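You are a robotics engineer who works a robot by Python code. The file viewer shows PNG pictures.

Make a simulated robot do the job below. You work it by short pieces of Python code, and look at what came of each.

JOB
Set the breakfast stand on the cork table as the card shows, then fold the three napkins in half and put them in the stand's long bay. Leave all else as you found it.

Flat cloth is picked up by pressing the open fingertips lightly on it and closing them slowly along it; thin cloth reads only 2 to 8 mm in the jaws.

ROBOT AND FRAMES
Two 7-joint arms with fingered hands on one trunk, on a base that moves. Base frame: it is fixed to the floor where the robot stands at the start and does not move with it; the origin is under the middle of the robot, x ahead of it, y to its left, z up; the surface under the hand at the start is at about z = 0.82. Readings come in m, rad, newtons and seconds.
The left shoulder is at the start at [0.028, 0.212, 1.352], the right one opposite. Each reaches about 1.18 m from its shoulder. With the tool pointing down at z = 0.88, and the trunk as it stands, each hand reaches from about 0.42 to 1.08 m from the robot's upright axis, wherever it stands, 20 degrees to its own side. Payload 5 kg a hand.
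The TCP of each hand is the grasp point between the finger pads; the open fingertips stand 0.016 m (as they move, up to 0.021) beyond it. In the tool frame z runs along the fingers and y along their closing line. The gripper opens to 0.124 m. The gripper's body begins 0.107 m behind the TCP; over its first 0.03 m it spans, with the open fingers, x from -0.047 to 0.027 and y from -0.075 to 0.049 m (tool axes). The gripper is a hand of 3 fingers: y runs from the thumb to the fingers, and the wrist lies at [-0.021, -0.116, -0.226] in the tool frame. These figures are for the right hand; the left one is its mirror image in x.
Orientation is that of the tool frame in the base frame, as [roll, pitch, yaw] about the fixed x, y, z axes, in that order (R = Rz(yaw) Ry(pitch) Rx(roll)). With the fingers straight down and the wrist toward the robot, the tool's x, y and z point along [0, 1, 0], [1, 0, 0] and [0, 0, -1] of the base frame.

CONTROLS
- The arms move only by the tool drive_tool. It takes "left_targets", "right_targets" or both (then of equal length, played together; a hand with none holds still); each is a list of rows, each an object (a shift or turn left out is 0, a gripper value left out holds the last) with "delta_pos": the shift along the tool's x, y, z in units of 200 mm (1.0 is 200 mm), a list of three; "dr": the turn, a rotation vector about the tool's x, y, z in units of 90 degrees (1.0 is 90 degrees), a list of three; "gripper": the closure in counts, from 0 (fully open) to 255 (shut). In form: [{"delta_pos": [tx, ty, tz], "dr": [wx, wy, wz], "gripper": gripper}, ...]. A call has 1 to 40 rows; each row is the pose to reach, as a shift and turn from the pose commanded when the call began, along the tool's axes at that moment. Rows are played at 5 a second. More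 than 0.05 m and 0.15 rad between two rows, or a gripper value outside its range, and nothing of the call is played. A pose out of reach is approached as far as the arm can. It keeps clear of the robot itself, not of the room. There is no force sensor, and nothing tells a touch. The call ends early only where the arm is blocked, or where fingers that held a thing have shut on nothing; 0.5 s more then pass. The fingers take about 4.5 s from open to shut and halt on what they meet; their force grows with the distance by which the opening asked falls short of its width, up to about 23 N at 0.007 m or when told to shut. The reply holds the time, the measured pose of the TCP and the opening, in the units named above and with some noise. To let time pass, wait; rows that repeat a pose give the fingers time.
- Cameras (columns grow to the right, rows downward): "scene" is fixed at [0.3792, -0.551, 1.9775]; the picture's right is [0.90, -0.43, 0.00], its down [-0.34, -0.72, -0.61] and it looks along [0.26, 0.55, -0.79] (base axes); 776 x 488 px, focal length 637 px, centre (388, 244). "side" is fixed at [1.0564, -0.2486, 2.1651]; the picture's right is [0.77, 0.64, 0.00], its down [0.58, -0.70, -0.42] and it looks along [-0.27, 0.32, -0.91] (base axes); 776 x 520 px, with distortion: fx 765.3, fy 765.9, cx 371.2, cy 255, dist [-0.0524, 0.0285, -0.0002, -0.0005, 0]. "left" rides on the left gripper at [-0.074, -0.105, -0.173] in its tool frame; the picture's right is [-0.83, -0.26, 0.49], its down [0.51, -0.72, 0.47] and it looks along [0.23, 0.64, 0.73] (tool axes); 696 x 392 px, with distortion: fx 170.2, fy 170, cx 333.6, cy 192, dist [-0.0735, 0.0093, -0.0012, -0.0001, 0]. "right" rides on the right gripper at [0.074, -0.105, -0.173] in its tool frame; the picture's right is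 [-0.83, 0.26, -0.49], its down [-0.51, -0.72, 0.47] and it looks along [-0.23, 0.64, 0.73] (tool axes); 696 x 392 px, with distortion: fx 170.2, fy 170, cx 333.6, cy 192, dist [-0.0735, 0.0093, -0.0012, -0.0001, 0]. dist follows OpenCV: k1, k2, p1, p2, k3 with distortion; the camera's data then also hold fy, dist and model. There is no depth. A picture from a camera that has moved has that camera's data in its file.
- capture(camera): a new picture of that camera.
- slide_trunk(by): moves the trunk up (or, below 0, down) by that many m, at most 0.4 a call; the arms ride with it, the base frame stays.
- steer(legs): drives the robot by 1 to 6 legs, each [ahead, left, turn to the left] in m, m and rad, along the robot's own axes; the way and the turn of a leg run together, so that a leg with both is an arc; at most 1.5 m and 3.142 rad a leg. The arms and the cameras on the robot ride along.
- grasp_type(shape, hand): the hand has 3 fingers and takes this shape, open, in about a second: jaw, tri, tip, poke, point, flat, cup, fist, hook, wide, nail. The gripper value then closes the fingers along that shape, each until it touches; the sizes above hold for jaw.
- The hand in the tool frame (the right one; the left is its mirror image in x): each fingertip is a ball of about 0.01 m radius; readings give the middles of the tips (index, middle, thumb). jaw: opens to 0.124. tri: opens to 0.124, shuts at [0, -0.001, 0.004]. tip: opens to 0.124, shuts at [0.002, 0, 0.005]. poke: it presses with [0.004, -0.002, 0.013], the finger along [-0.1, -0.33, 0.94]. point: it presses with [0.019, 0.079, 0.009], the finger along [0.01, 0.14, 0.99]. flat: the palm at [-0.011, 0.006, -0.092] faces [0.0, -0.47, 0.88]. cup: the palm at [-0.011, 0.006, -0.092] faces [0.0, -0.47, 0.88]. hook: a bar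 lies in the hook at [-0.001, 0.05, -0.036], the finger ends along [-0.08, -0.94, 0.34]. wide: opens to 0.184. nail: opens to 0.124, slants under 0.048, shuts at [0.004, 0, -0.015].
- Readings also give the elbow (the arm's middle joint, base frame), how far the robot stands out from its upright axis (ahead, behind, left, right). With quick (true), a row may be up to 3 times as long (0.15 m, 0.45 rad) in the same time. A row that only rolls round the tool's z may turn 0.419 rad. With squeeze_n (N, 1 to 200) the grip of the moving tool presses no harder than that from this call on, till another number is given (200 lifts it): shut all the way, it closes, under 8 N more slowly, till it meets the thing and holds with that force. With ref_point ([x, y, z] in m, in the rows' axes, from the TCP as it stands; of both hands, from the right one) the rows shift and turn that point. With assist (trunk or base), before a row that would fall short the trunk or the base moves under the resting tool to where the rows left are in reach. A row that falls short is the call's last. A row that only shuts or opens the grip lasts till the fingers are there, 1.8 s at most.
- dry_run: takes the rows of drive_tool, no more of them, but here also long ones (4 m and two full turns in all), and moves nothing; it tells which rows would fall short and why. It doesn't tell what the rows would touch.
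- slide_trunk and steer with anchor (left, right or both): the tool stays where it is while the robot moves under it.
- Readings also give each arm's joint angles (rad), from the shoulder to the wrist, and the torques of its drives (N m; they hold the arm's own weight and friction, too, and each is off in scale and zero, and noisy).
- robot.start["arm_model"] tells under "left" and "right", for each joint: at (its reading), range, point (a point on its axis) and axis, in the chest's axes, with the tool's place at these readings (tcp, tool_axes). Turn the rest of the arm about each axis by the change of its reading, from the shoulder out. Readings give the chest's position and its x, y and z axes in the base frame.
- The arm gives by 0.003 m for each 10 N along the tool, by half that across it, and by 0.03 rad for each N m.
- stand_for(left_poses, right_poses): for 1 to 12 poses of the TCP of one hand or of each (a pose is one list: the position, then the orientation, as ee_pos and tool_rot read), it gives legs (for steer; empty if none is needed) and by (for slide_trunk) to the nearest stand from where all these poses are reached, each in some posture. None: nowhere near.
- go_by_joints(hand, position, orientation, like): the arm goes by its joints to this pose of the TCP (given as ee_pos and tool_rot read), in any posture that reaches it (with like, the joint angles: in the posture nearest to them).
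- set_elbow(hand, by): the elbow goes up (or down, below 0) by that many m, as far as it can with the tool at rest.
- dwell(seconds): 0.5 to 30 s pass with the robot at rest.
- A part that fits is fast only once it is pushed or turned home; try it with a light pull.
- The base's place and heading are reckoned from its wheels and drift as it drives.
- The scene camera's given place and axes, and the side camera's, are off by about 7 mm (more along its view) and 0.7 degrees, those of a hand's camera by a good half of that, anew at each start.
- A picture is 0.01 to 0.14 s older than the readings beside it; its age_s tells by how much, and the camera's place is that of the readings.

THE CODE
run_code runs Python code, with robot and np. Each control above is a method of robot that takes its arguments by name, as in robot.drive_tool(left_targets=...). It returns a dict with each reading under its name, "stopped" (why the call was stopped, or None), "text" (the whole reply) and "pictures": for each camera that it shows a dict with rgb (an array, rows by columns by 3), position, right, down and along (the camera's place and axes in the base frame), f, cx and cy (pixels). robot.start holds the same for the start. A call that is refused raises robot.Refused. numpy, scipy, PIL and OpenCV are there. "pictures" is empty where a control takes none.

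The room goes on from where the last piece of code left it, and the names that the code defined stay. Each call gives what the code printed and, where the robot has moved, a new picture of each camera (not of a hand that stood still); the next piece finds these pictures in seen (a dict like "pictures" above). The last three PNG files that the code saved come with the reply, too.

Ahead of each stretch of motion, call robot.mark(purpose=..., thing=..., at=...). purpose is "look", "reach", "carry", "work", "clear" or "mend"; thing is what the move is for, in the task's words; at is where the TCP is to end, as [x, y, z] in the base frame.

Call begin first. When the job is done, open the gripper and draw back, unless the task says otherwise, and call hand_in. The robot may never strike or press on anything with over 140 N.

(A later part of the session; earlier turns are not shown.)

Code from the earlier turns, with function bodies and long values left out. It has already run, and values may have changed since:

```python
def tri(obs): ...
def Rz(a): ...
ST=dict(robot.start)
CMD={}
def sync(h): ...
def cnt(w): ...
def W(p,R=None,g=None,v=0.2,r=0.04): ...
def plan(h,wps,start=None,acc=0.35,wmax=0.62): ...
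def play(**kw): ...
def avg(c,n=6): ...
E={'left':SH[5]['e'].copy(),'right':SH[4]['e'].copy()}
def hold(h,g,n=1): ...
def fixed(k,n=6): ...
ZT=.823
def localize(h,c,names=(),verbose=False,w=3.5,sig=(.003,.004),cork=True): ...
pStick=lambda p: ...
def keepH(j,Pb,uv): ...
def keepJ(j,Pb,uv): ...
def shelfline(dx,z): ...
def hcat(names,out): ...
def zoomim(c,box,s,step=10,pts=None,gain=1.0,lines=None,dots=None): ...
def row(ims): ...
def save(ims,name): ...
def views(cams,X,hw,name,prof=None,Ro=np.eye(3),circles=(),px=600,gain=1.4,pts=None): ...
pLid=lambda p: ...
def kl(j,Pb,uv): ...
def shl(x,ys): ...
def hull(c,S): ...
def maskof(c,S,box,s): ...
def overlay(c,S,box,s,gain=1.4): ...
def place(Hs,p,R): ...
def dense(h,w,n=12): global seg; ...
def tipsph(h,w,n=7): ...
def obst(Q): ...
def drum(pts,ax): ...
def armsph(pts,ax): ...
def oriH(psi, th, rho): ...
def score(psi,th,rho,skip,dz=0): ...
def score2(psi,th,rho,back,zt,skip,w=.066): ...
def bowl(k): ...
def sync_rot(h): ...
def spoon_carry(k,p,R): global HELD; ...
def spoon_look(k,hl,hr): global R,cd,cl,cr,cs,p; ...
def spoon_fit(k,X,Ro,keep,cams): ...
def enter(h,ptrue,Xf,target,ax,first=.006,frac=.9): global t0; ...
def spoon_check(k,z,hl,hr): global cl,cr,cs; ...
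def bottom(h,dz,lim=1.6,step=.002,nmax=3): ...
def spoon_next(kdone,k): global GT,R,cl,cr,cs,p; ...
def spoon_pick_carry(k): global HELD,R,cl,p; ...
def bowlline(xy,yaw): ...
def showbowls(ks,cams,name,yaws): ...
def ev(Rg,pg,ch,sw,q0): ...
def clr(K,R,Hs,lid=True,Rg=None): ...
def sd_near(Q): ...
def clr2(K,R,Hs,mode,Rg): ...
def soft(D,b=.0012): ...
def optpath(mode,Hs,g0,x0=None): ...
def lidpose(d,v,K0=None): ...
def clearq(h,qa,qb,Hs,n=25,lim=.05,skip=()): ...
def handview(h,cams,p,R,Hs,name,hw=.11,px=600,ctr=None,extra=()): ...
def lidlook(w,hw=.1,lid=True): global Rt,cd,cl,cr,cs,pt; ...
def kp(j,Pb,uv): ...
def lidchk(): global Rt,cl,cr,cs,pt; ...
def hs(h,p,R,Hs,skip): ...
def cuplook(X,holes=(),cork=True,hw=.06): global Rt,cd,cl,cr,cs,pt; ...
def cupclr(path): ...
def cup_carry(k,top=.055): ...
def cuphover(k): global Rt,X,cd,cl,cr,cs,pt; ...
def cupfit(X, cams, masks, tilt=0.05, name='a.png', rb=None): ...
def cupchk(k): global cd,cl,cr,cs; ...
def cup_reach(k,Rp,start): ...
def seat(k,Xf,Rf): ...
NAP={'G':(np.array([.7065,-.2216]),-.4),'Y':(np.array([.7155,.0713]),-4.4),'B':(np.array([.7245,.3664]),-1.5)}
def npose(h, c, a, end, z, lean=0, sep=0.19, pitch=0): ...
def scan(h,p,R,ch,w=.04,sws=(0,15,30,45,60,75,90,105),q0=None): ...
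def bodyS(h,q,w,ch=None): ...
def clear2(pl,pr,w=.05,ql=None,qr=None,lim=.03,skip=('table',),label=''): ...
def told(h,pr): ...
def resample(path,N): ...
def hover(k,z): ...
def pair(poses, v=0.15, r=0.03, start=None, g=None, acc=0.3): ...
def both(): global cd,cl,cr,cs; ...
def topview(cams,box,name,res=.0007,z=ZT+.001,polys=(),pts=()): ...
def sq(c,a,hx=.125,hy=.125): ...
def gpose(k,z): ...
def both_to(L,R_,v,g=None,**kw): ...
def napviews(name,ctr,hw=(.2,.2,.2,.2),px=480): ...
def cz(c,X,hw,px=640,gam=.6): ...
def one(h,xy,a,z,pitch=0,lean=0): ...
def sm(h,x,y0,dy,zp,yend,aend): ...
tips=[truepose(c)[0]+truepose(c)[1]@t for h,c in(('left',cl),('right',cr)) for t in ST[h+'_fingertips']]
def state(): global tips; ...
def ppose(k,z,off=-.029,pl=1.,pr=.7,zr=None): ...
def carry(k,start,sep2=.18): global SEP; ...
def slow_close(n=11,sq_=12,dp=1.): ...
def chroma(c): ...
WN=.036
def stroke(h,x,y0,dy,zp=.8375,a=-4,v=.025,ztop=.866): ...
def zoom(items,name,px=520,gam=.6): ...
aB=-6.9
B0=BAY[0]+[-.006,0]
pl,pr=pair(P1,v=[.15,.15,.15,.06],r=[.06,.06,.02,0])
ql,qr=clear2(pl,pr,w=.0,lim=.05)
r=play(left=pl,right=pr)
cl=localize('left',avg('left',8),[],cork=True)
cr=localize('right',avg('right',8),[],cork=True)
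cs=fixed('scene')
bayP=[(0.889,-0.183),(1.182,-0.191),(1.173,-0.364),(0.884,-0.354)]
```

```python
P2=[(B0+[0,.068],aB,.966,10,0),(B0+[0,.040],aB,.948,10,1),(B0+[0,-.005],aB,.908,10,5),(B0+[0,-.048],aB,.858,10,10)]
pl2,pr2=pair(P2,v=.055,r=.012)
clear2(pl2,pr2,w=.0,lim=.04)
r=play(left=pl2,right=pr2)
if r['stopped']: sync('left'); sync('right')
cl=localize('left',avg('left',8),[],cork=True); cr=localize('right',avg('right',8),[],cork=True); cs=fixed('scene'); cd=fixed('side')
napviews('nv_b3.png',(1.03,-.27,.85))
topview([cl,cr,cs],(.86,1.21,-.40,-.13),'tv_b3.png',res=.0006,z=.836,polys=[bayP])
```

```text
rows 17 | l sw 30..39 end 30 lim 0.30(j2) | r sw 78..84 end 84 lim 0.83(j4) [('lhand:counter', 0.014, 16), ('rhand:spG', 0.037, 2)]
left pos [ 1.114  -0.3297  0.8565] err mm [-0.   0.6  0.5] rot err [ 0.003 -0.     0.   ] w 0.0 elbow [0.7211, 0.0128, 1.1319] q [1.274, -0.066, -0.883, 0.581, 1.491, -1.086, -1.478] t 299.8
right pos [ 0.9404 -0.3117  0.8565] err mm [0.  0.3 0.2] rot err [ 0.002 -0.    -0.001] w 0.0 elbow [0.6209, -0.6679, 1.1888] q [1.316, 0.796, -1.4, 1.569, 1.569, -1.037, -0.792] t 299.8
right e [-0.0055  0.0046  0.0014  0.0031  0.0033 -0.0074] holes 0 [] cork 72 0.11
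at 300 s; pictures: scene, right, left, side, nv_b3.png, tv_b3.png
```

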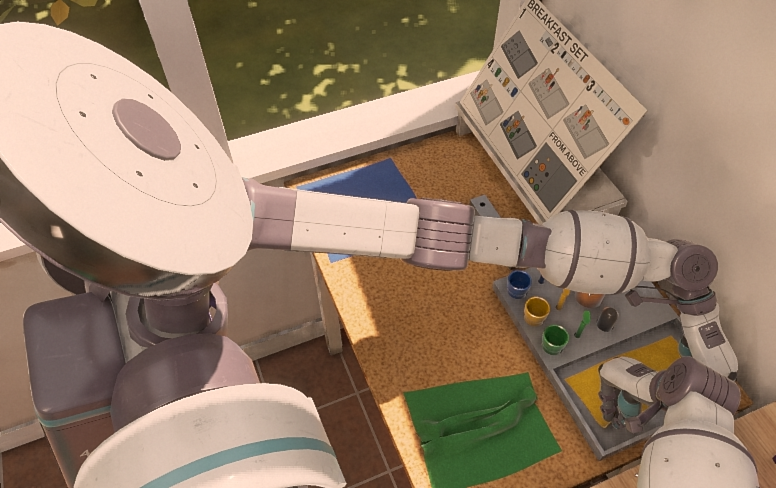

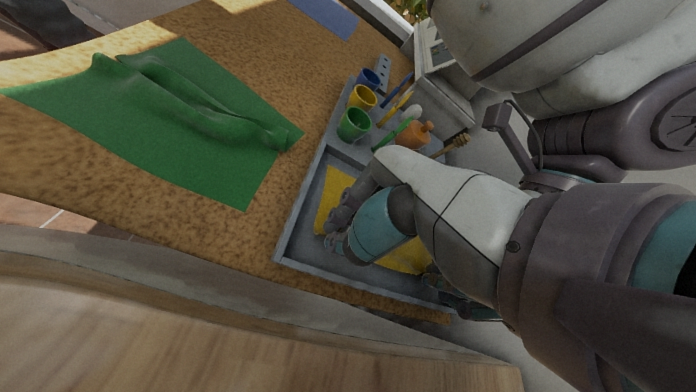

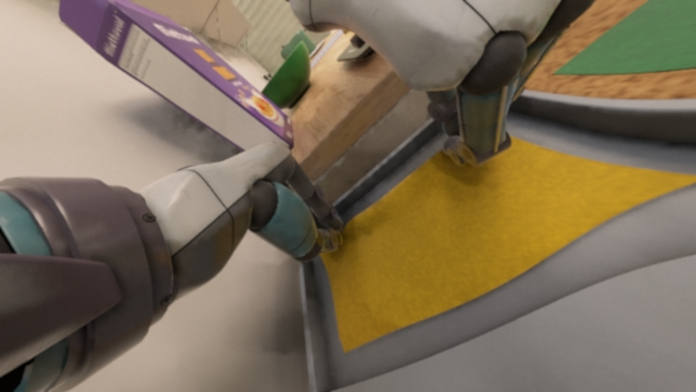

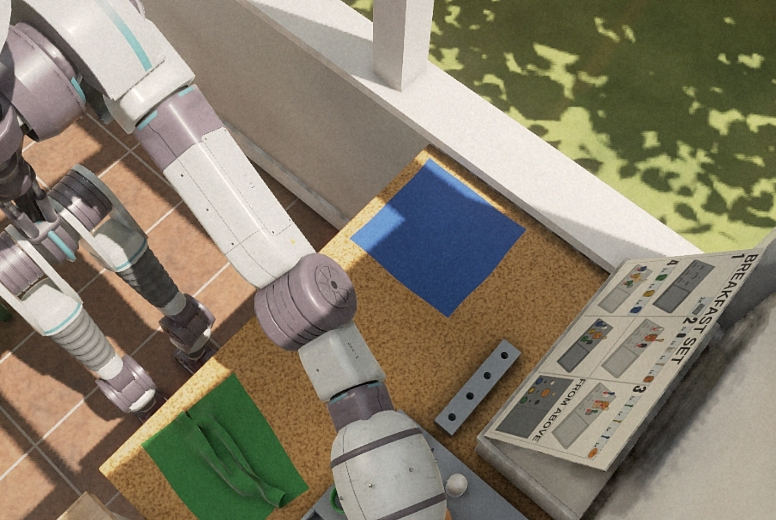

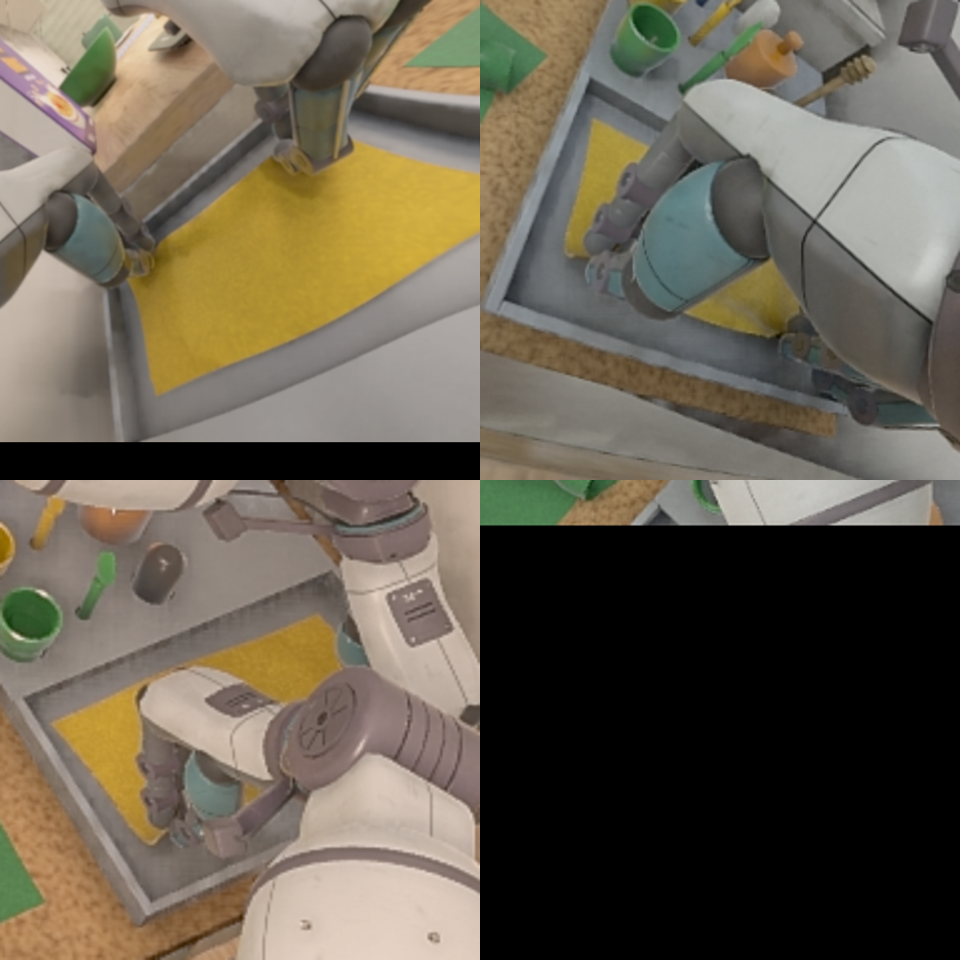

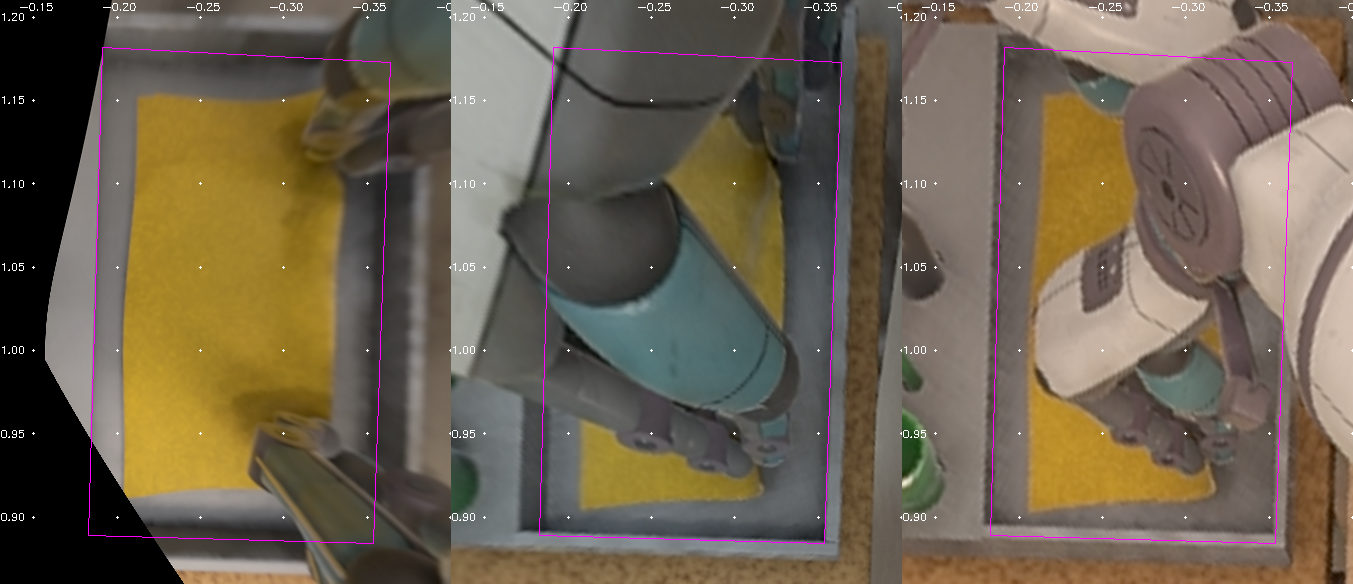

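```python
robot.mark(purpose='clear',thing='yellow napkin',at=[1.11,-.31,.93])
g=cnt(.016)
st=(CMD['left'],CMD['right'])
pl3,pr3=pair([(B0+[0,-.048],aB,.885,10,10),(B0+[-.005,-.035],aB,.94,10,6)],v=[.06,.12],r=.01,g=g)
pl3=hold('left',g,4)+pl3; pr3=hold('right',g,4)+pr3
clear2(pl3,pr3,w=.016,lim=.04)
r=play(left=pl3,right=pr3)
if r['stopped']: sync('left'); sync('right')
cl=localize('left',avg('left',8),[],cork=True); cr=localize('right',avg('right',8),[],cork=True); cs=fixed('scene'); cd=fixed('side')
napviews('nv_b4.png',(1.03,-.27,.85))
topview([cl,cr,cs],(.86,1.21,-.40,-.13),'tv_b4.png',res=.0006,z=.836,polys=[bayP])
topview([cr,cs,cd],(.55,.89,-.37,-.05),'tv_b5.png',res=.0006)
```

```text
rows 11 | l sw 42..47 end 47 lim 0.33(j2) | r sw 82..84 end 82 lim 0.84(j4) [('lhand:counter', 0.01, 0)]
left pos [ 1.1091 -0.3165  0.9381] err mm [0.1 0.8 0.1] rot err [-0.003 -0.001  0.001] w 0.0174 elbow [0.735, 0.064, 1.1521] q [1.335, 0.045, -0.993, 0.841, 1.48, -1.134, -1.232] t 303.4
right pos [ 0.9355 -0.2989  0.9384] err mm [0.1 0.1 0.1] rot err [ 0.    -0.    -0.001] w 0.0148 elbow [0.6161, -0.686, 1.217] q [1.381, 0.846, -1.349, 1.672, 1.642, -1.077, -0.747] t 303.4
right e [-0.0053  0.0042  0.0011  0.0029  0.0031 -0.0076] holes 0 [] cork 71 0.09
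at 303 s; pictures: scene, right, left, side, nv_b4.png, tv_b4.png, tv_b5.png
```

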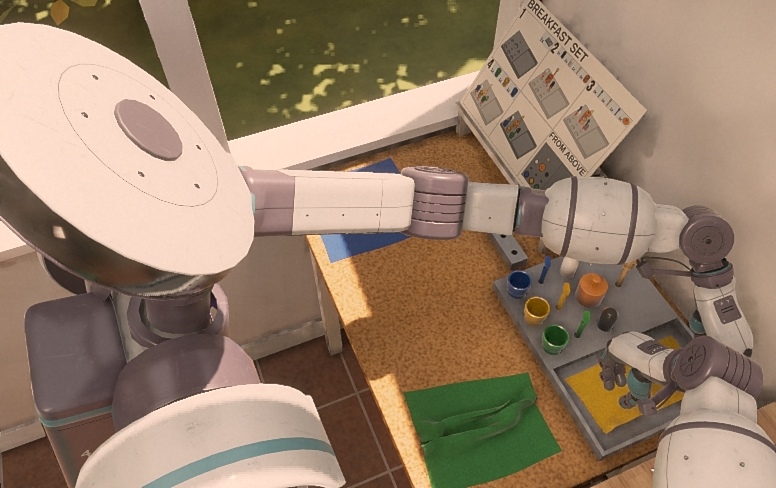

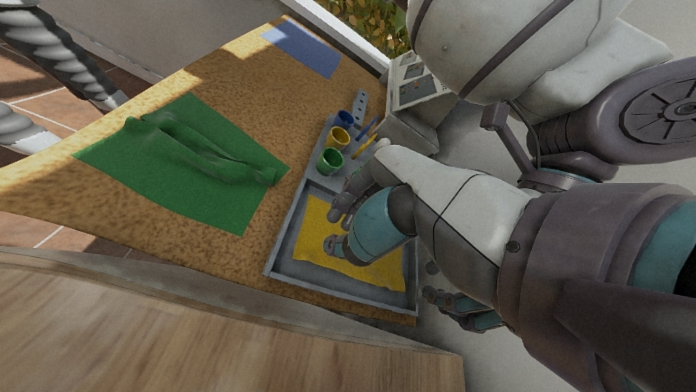

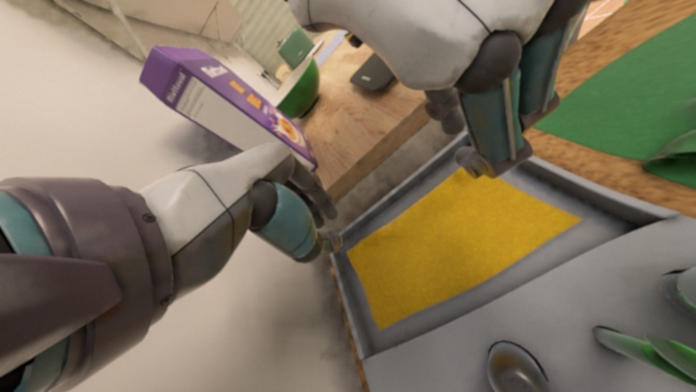

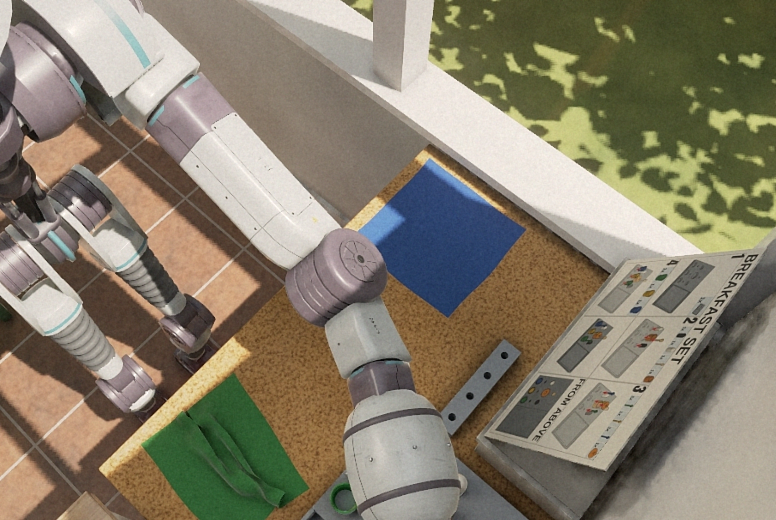

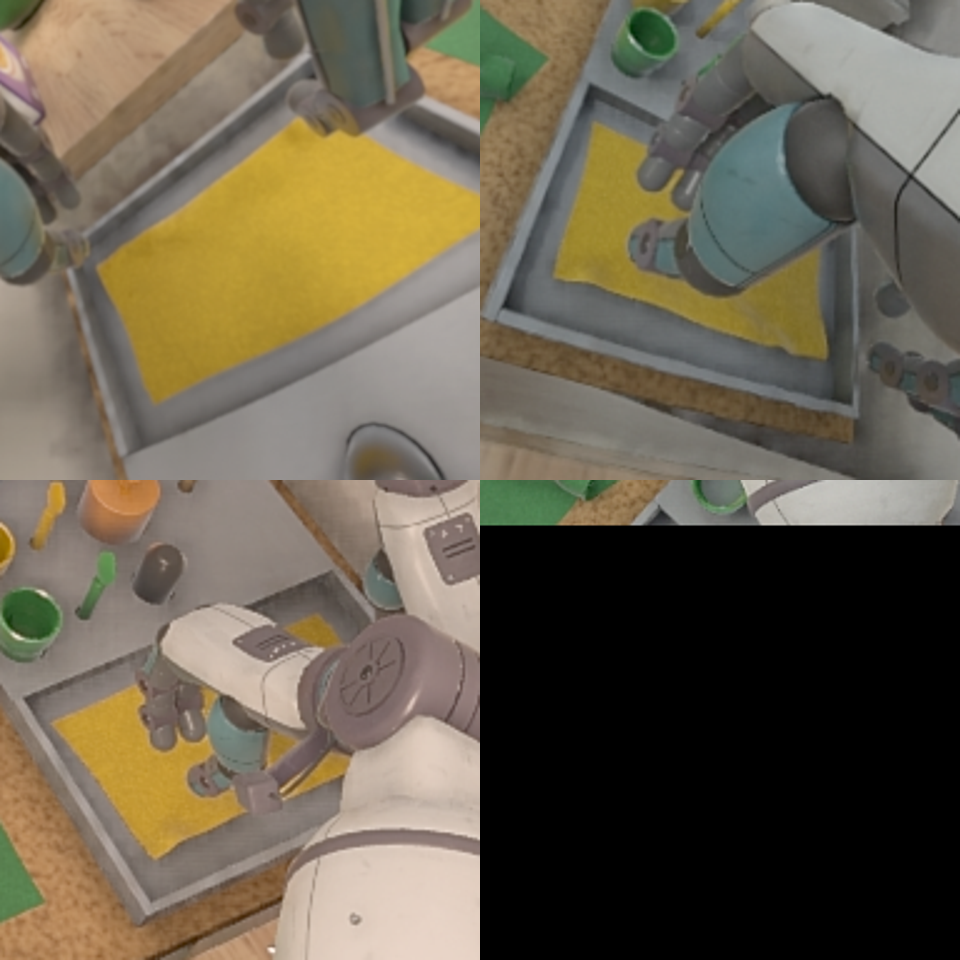

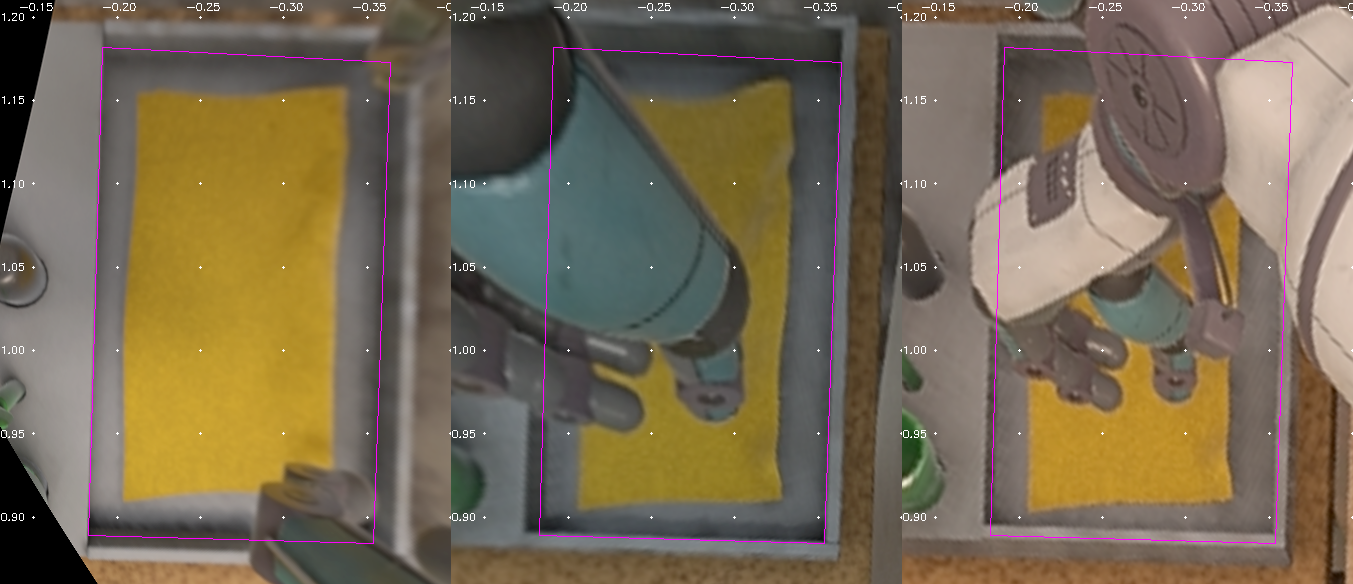

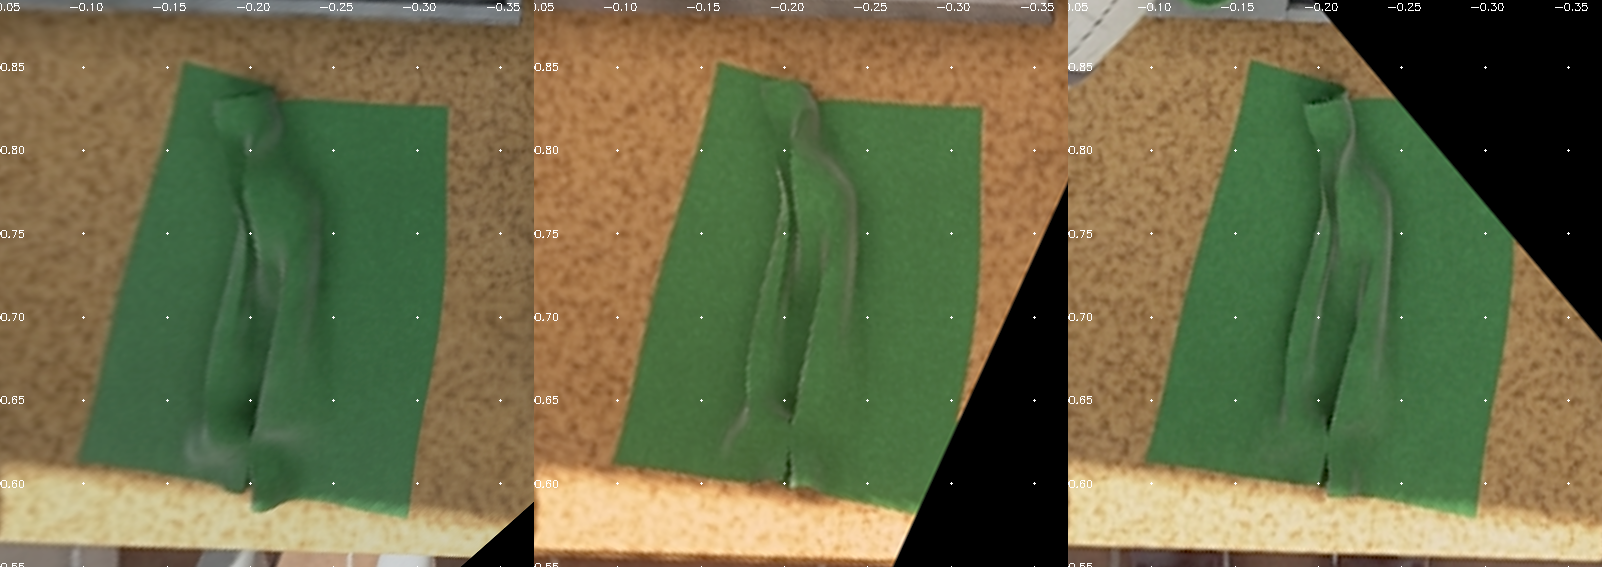

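```python
print(E)
EY={h:E[h].copy() for h in E}
E['left'][:3]=[.0005,-.001,.0025]; E['right'][:3]=[-.004,.004,.002]
def off(a,d): return (Rz(a)@[*d,0])[:2]
L0=np.array([.803,-.166])-off(-14,(.003,-.018)); L1=np.array([.8005,-.054])-off(-2,(.003,-.018))
R0=np.array([.642,-.134]); R1=np.array([.600,-.026])+off(12,R0-[.612,-.097])
print(L0,L1,R0,R1,np.linalg.norm(L0-R0),np.linalg.norm(L1-R1))
pl=plan('left',[W(*one('left',(.88,-.255),-10,.95,2,3),v=.2,r=.06),W(*one('left',L0,-14,.875,.2),v=.18,r=.015),W(*one('left',L0,-14,.852,.2),v=.06)])
pr=plan('right',[W(*one('right',(.71,-.225),-10,.95,2),v=.2,r=.06),W(*one('right',R0,-14,.875,.2),v=.18,r=.015),W(*one('right',R0,-14,.852,.2),v=.06)])
ql,qr=clear2(pl,pr,w=.017,lim=.04); print(len(pl),len(pr))
```

```text
{'left': array([ 0.0013, -0.0013,  0.002 ,  0.001 , -0.004 , -0.001 ]), 'right': array([-0.0037,  0.002 ,  0.0017,  0.0024,  0.0008, -0.0038])}
[ 0.8044 -0.1478] [ 0.7981 -0.0359] [ 0.642 -0.134] [ 0.637 -0.056] 0.1630295799991155 0.1623355318569562
 rows 15 | l sw 51..62 end 62 lim 0.46(j2) | r sw 77..84 end 77 lim 0.19(j4) []
15 14
at 303 s; pictures: none, as the robot has not moved
```

```python
robot.mark(purpose='mend',thing='green napkin',at=[.798,-.036,.8375])
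r=play(left=pl,right=pr)
T0={h:ST[h+'_joint torques'] for h in('left','right')}
state()
topview([cl,cr,cs,cd],(.56,.87,-.34,-.03),'tv_c1.png',res=.0008,pts=tips)
```

```text
left pos [ 0.8041 -0.1467  0.8495] err mm [0.2 0.1 0. ] rot err [-0.004  0.003  0.003] w 0.0174 elbow [0.5919, 0.32, 1.0651] q [0.991, 0.609, -1.11, 1.796, 1.424, -1.197, -0.885] t 306.8
right pos [ 0.6457 -0.1382  0.8501] err mm [-0.3 -0.2  0.1] rot err [-0.001  0.004 -0.   ] w 0.0148 elbow [0.551, -0.6871, 1.1198] q [1.047, 0.85, -1.489, 2.285, 0.798, -0.887, 0.138] t 306.8
left [-0. -0. -0.] [[-0.0089, 0.0179, 0.0049], [0.0168, 0.0166, 0.0043], [-0.0004, -0.0191, 0.0018]]
right [-0. -0. -0.] [[0.0078, 0.0177, 0.0056], [-0.0149, 0.018, 0.0052], [-0.0002, -0.0203, 0.0043]]
left e [ 0.0003 -0.0014  0.0023  0.0001 -0.0043 -0.0002] holes 0 [] cork 43 0.1
right e [-0.0043  0.0039  0.0023  0.0048  0.0052 -0.0071] holes 0 [] cork 16 0.11
left true [ 0.8051 -0.1473  0.8517] true-cmd [ 0.0012 -0.0005  0.0022]
right true [ 0.6423 -0.1344  0.8524] true-cmd [-0.0037  0.0036  0.0024]
[[ 0.7922 -0.1626  0.8469]
 [ 0.8175 -0.1675  0.8476]
 [ 0.8093 -0.1287  0.8498]
 [ 0.6392 -0.1153  0.8468]
 [ 0.6612 -0.1207  0.847 ]
 [ 0.6374 -0.1541  0.8481]]
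at 307 s; pictures: scene, right, left, side, tv_c1.png
```

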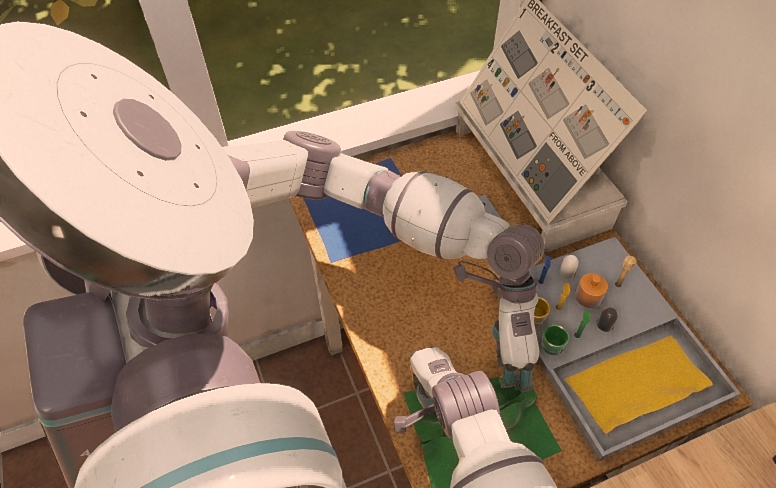

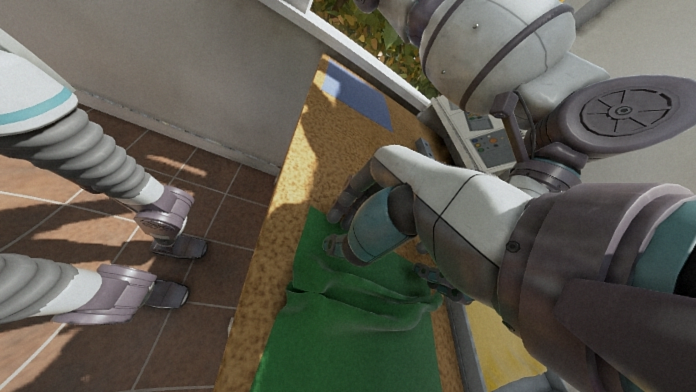

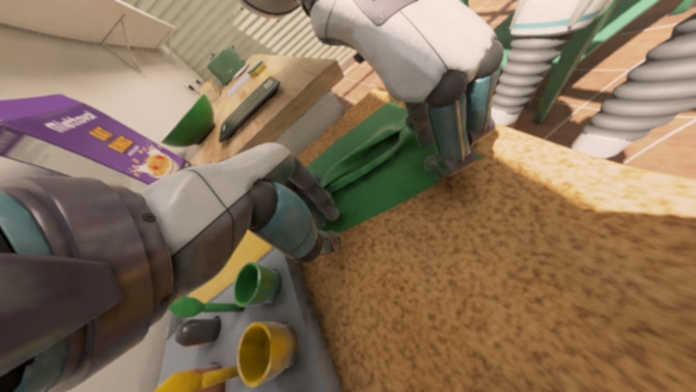

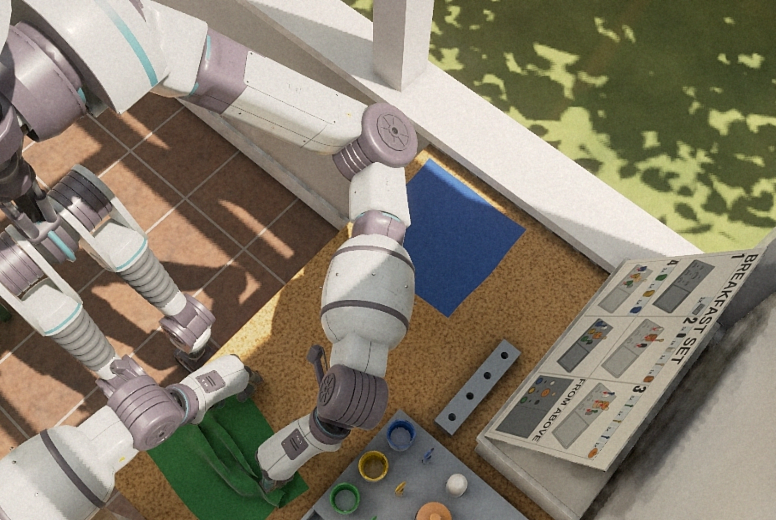

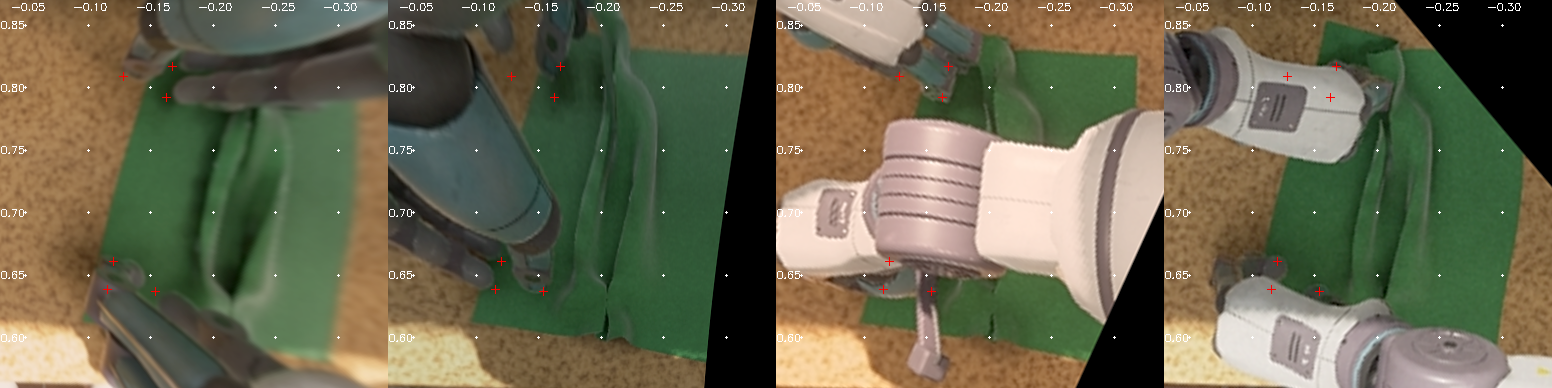

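```python
a1=plan('left',[W(*one('left',L0,-14,.8375,.2),v=.04)]); a2=plan('right',[W(*one('right',R0,-14,.8382,.2),v=.04)])
n=max(len(a1),len(a2)); a1+=[a1[-1]]*(n-len(a1)); a2+=[a2[-1]]*(n-len(a2))
s=np.linspace(0,1,15)[1:]; s=s*s*(3-2*s)*.5+.5*s
b1=[(*one('left',L0+(L1-L0)*t,-14+12*t,.8375,.2),None) for t in s]; b2=[(*one('right',R0+(R1-R0)*t,-14+12*t,.8382,.2),None) for t in s]
clear2(a1+b1,a2+b2,w=.017,lim=.04)
r=play(left=a1+b1,right=a2+b2)
state()
topview([cl,cr,cs,cd],(.56,.87,-.34,.0),'tv_c2.png',res=.0008,pts=tips)
```

```text
rows 17 | l sw 63..70 end 70 lim 0.63(j4) | r sw 73..76 end 73 lim 0.23(j4) []
left pos [ 0.7973 -0.0365  0.8372] err mm [-0.3 -1.6  2.2] rot err [-0.002 -0.001 -0.   ] w 0.0155 elbow [0.523, 0.405, 1.09] q [0.892, 0.833, -1.037, 1.887, 1.436, -1.077, -0.838] t 310.7
right pos [ 0.6409 -0.0602  0.8381] err mm [-0.1 -0.2  1.9] rot err [ 0.002  0.002 -0.002] w 0.0162 elbow [0.609, -0.6149, 1.097] q [1.114, 0.656, -1.553, 2.173, 0.902, -0.904, -0.016] t 310.7
left [ 0.4 -5.1  5.1] [[-0.0089, 0.0179, 0.0049], [0.0158, 0.0186, 0.0044], [0.0, -0.0201, 0.0041]]
right [-0.3 -1.5  3.7] [[0.0087, 0.018, 0.005], [-0.0149, 0.018, 0.0052], [0.0002, -0.02, 0.0043]]
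left e [-0.     -0.0016  0.0029  0.0011 -0.0036 -0.0013] holes 0 [] cork 23 0.19
right e [-0.0037  0.0041  0.0026  0.0027  0.0007 -0.0039] holes 0 [] cork 4 0.04
left true [ 0.7974 -0.0371  0.8403] true-cmd [-0.0002 -0.0022  0.0053]
right true [ 0.6382 -0.0558  0.8401] true-cmd [-0.0028  0.0042  0.0039]
[[ 0.7879 -0.0547  0.8354]
 [ 0.8126 -0.0563  0.8361]
 [ 0.7982 -0.0171  0.8361]
 [ 0.6303 -0.0375  0.8352]
 [ 0.6538 -0.0384  0.8349]
 [ 0.6372 -0.0758  0.8358]]
at 311 s; pictures: scene, right, left, side, tv_c2.png
```

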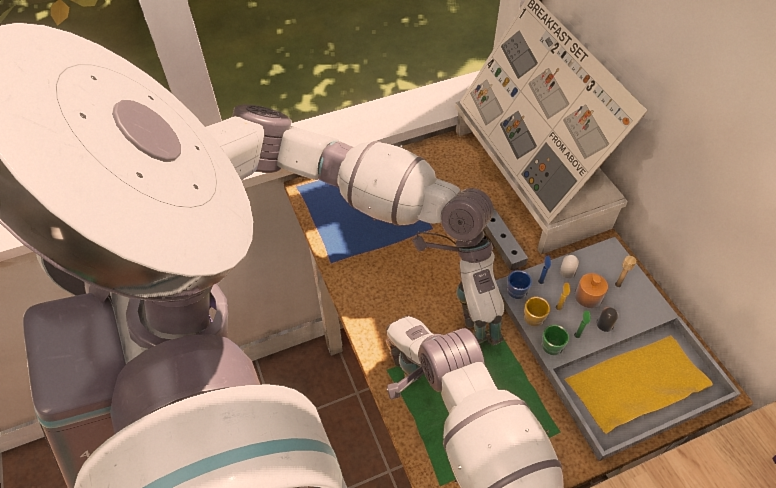

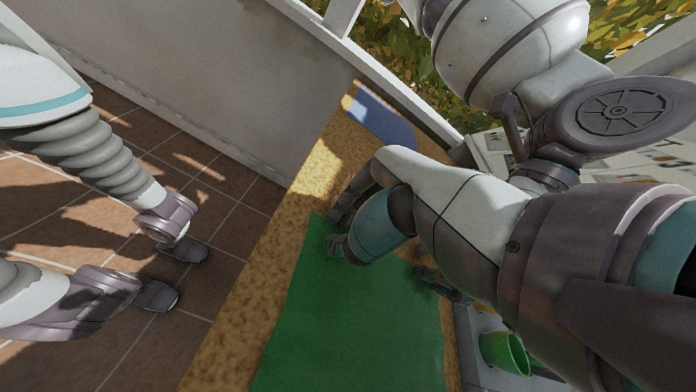

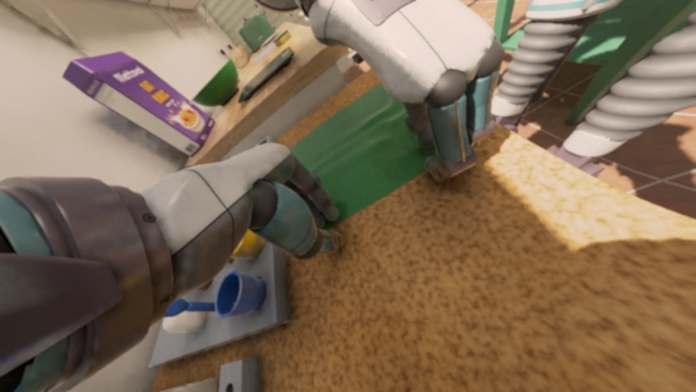

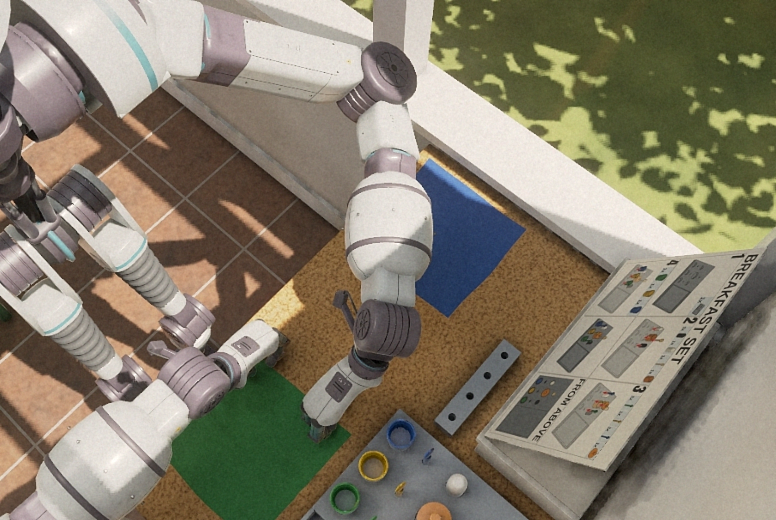

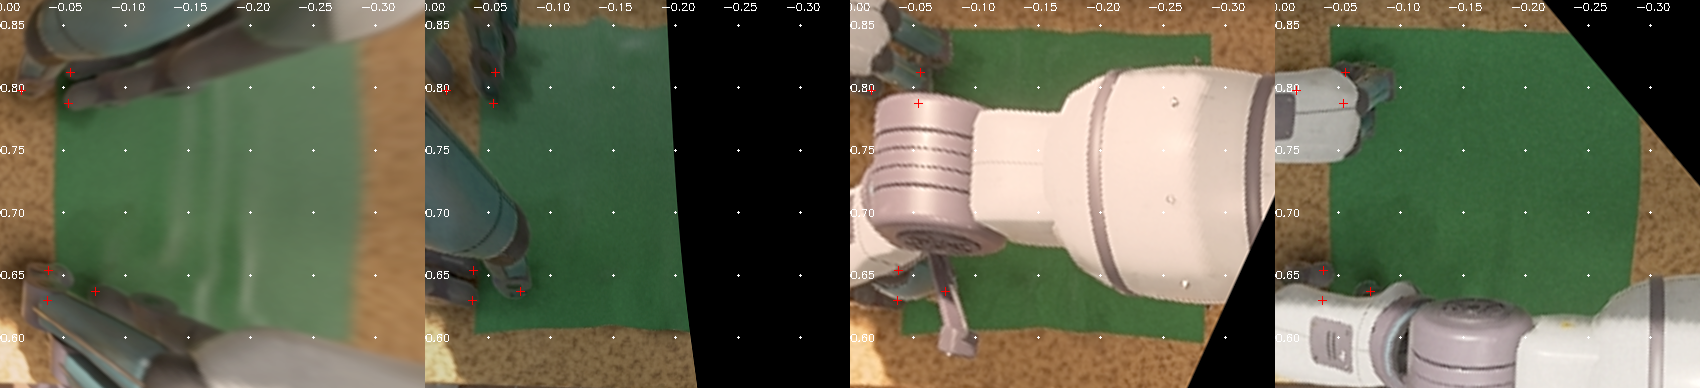

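```python
aG=-1.3; xl,xr=(.8185,-.1665),(.6315,-.1625); NAP['G']=(np.array([.725,-.1645]),aG)
robot.mark(purpose='reach',thing='green napkin',at=[.8185,-.1665,.836])
g=cnt(WN)
pl=plan('left',[W(*one('left',L1,-2,.858,.2),v=.07,r=.008),W(*one('left',xl,aG,.858,.3),v=.12,r=.008,g=g),W(*one('left',xl,aG,.8363,.3),v=.035,g=g)])
pr=plan('right',[W(*one('right',R1,-2,.858,.2),v=.07,r=.008),W(*one('right',xr,aG,.858,.1),v=.10,r=.008,g=g),W(*one('right',xr,aG,.8373,.1),v=.035,g=g)])
clear2(pl,pr,w=.036,lim=.04); print(len(pl),len(pr))
r=play(left=pl,right=pr)
state()
topview([cl,cr,cs,cd],(.56,.87,-.33,.0),'tv_c3.png',res=.0008,pts=tips)
```

```text
rows 11 | l sw 61..70 end 61 lim 0.61(j4) | r sw 73..83 end 83 lim 0.24(j4) [('lhand:stand', 0.038, 6)]
11 11
left pos [ 0.8174 -0.1658  0.8363] err mm [-0.6 -0.3  2.5] rot err [ 0.004 -0.    -0.003] w 0.0335 elbow [0.5868, 0.3121, 1.054] q [0.962, 0.59, -1.112, 1.798, 1.279, -1.103, -0.656] t 313.6
right pos [ 0.6353 -0.1656  0.8382] err mm [-0.2  0.9  2.9] rot err [ 0.005 -0.003  0.002] w 0.0325 elbow [0.5511, -0.705, 1.149] q [1.122, 0.904, -1.574, 2.248, 1.03, -0.787, -0.215] t 313.6
left [-0.5  2.1  7.9] [[-0.0081, 0.0277, 0.0051], [0.0164, 0.0274, 0.005], [0.0, -0.0291, 0.0034]]
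right [2.6 1.  6.1] [[0.0087, 0.0281, 0.005], [-0.0148, 0.0272, 0.0052], [-0.001, -0.0289, 0.0038]]
left e [-0.0005 -0.0018  0.0028  0.0003 -0.003  -0.0003] holes 0 [] cork 5 0.15
right e [-0.0054  0.0033  0.0012  0.0025  0.0011 -0.0042] holes 0 [] cork 4 0.1
left true [ 0.8173 -0.1669  0.8391] true-cmd [-0.0007 -0.0014  0.0053]
right true [ 0.631  -0.1626  0.8391] true-cmd [-0.0045  0.0039  0.0038]
[[ 0.8085 -0.1943  0.834 ]
 [ 0.833  -0.1947  0.8342]
 [ 0.8181 -0.1378  0.8357]
 [ 0.6231 -0.1342  0.8342]
 [ 0.6465 -0.1357  0.834 ]
 [ 0.6313 -0.1915  0.8352]]
at 314 s; pictures: scene, right, left, side, tv_c3.png
```

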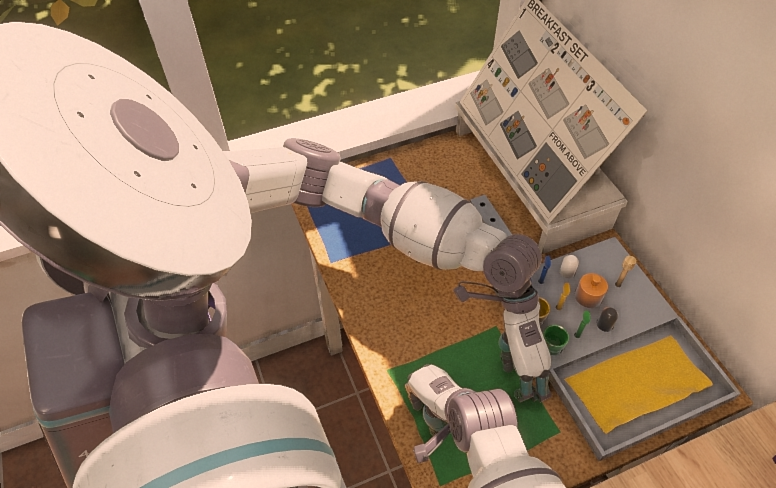

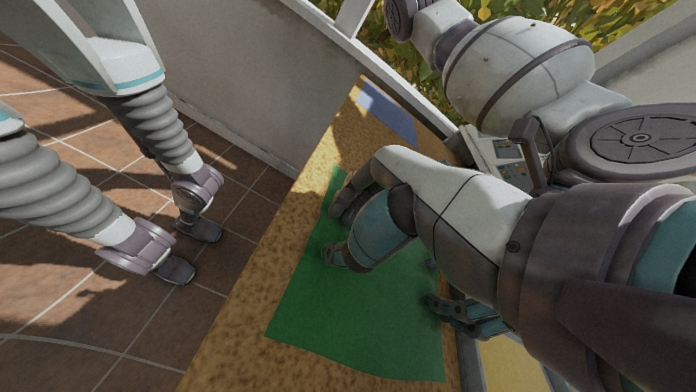

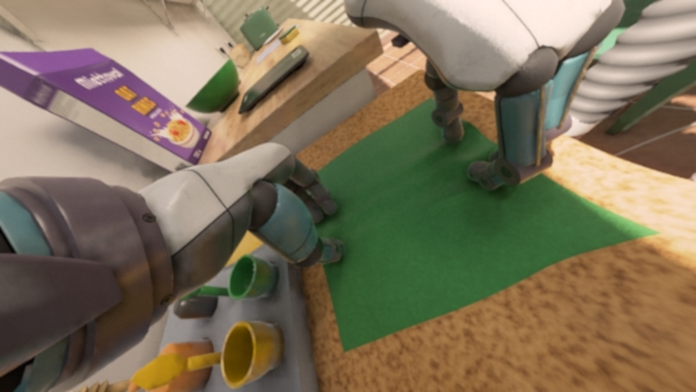

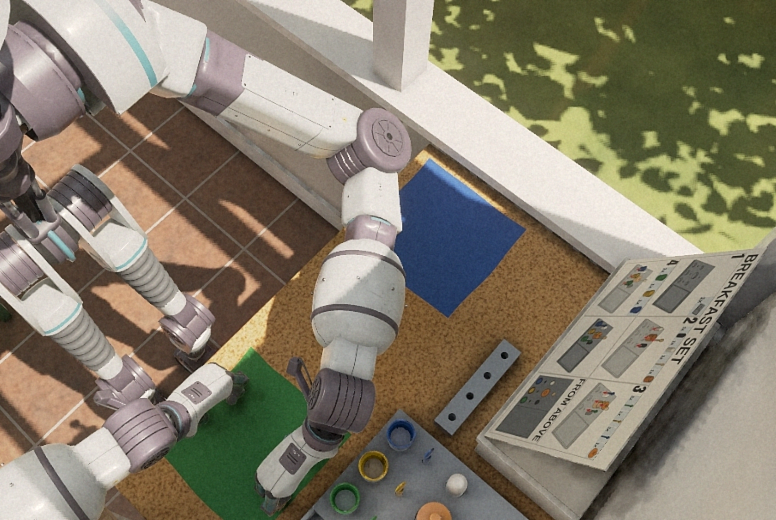

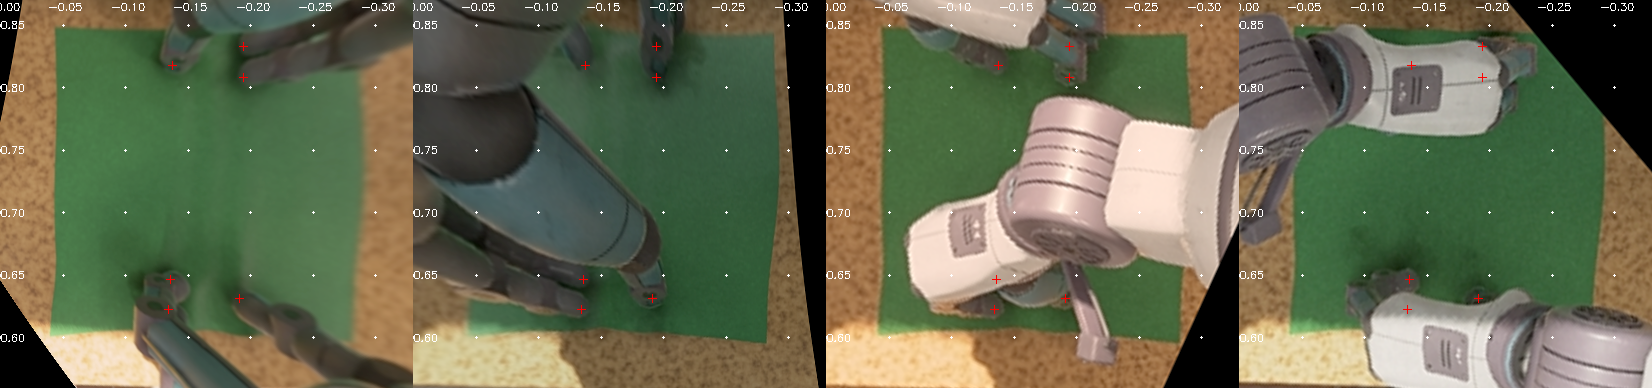

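```python
r=play(left=hold('left',255,1),right=hold('right',255,1),squeeze_n=6)
print(r['stopped'])
state()
topview([cl,cr,cs,cd],(.56,.87,-.33,.0),'tv_c4.png',res=.0008,pts=tips)
napviews('nv_c4.png',(.725,-.165,ZT))
```

```text
left pos [ 0.8177 -0.1639  0.8368] err mm [-0.3  1.6  3. ] rot err [ 0.007 -0.002 -0.003] w 0.0 elbow [0.588, 0.312, 1.0541] q [0.965, 0.592, -1.112, 1.801, 1.278, -1.107, -0.653] t 316.0
right pos [ 0.6346 -0.1669  0.8372] err mm [-0.9 -0.4  1.9] rot err [-0.004 -0.002  0.003] w 0.0055 elbow [0.552, -0.705, 1.148] q [1.122, 0.904, -1.574, 2.25, 1.026, -0.796, -0.213] t 316.0
None
left [-1.5  6.9  8.3] [[-0.009, 0.0007, 0.0044], [0.0154, 0.0007, 0.0036], [0.0009, -0.0112, 0.0053]]
right [ 0.1 -2.2  3.4] [[0.0089, 0.0111, 0.0027], [-0.0151, 0.0031, 0.0038], [-0.0002, -0.013, 0.0035]]
left e [-0.0001 -0.0015  0.0026  0.0004 -0.0025 -0.001 ] holes 0 [] cork 9 0.33
right e [-0.0043  0.0038  0.0012  0.0063  0.0021 -0.0069] holes 0 [] cork 4 0.14
left true [ 0.8176 -0.1649  0.8395] true-cmd [-0.0004  0.0006  0.0057]
right true [ 0.6316 -0.1628  0.8379] true-cmd [-0.0039  0.0037  0.0026]
[[ 0.8086 -0.1654  0.8351]
 [ 0.833  -0.1661  0.836 ]
 [ 0.8189 -0.1538  0.8342]
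 [ 0.623  -0.1515  0.8352]
 [ 0.6468 -0.1601  0.8341]
 [ 0.6315 -0.1758  0.8344]]
at 316 s; pictures: scene, right, left, side, tv_c4.png, nv_c4.png
```

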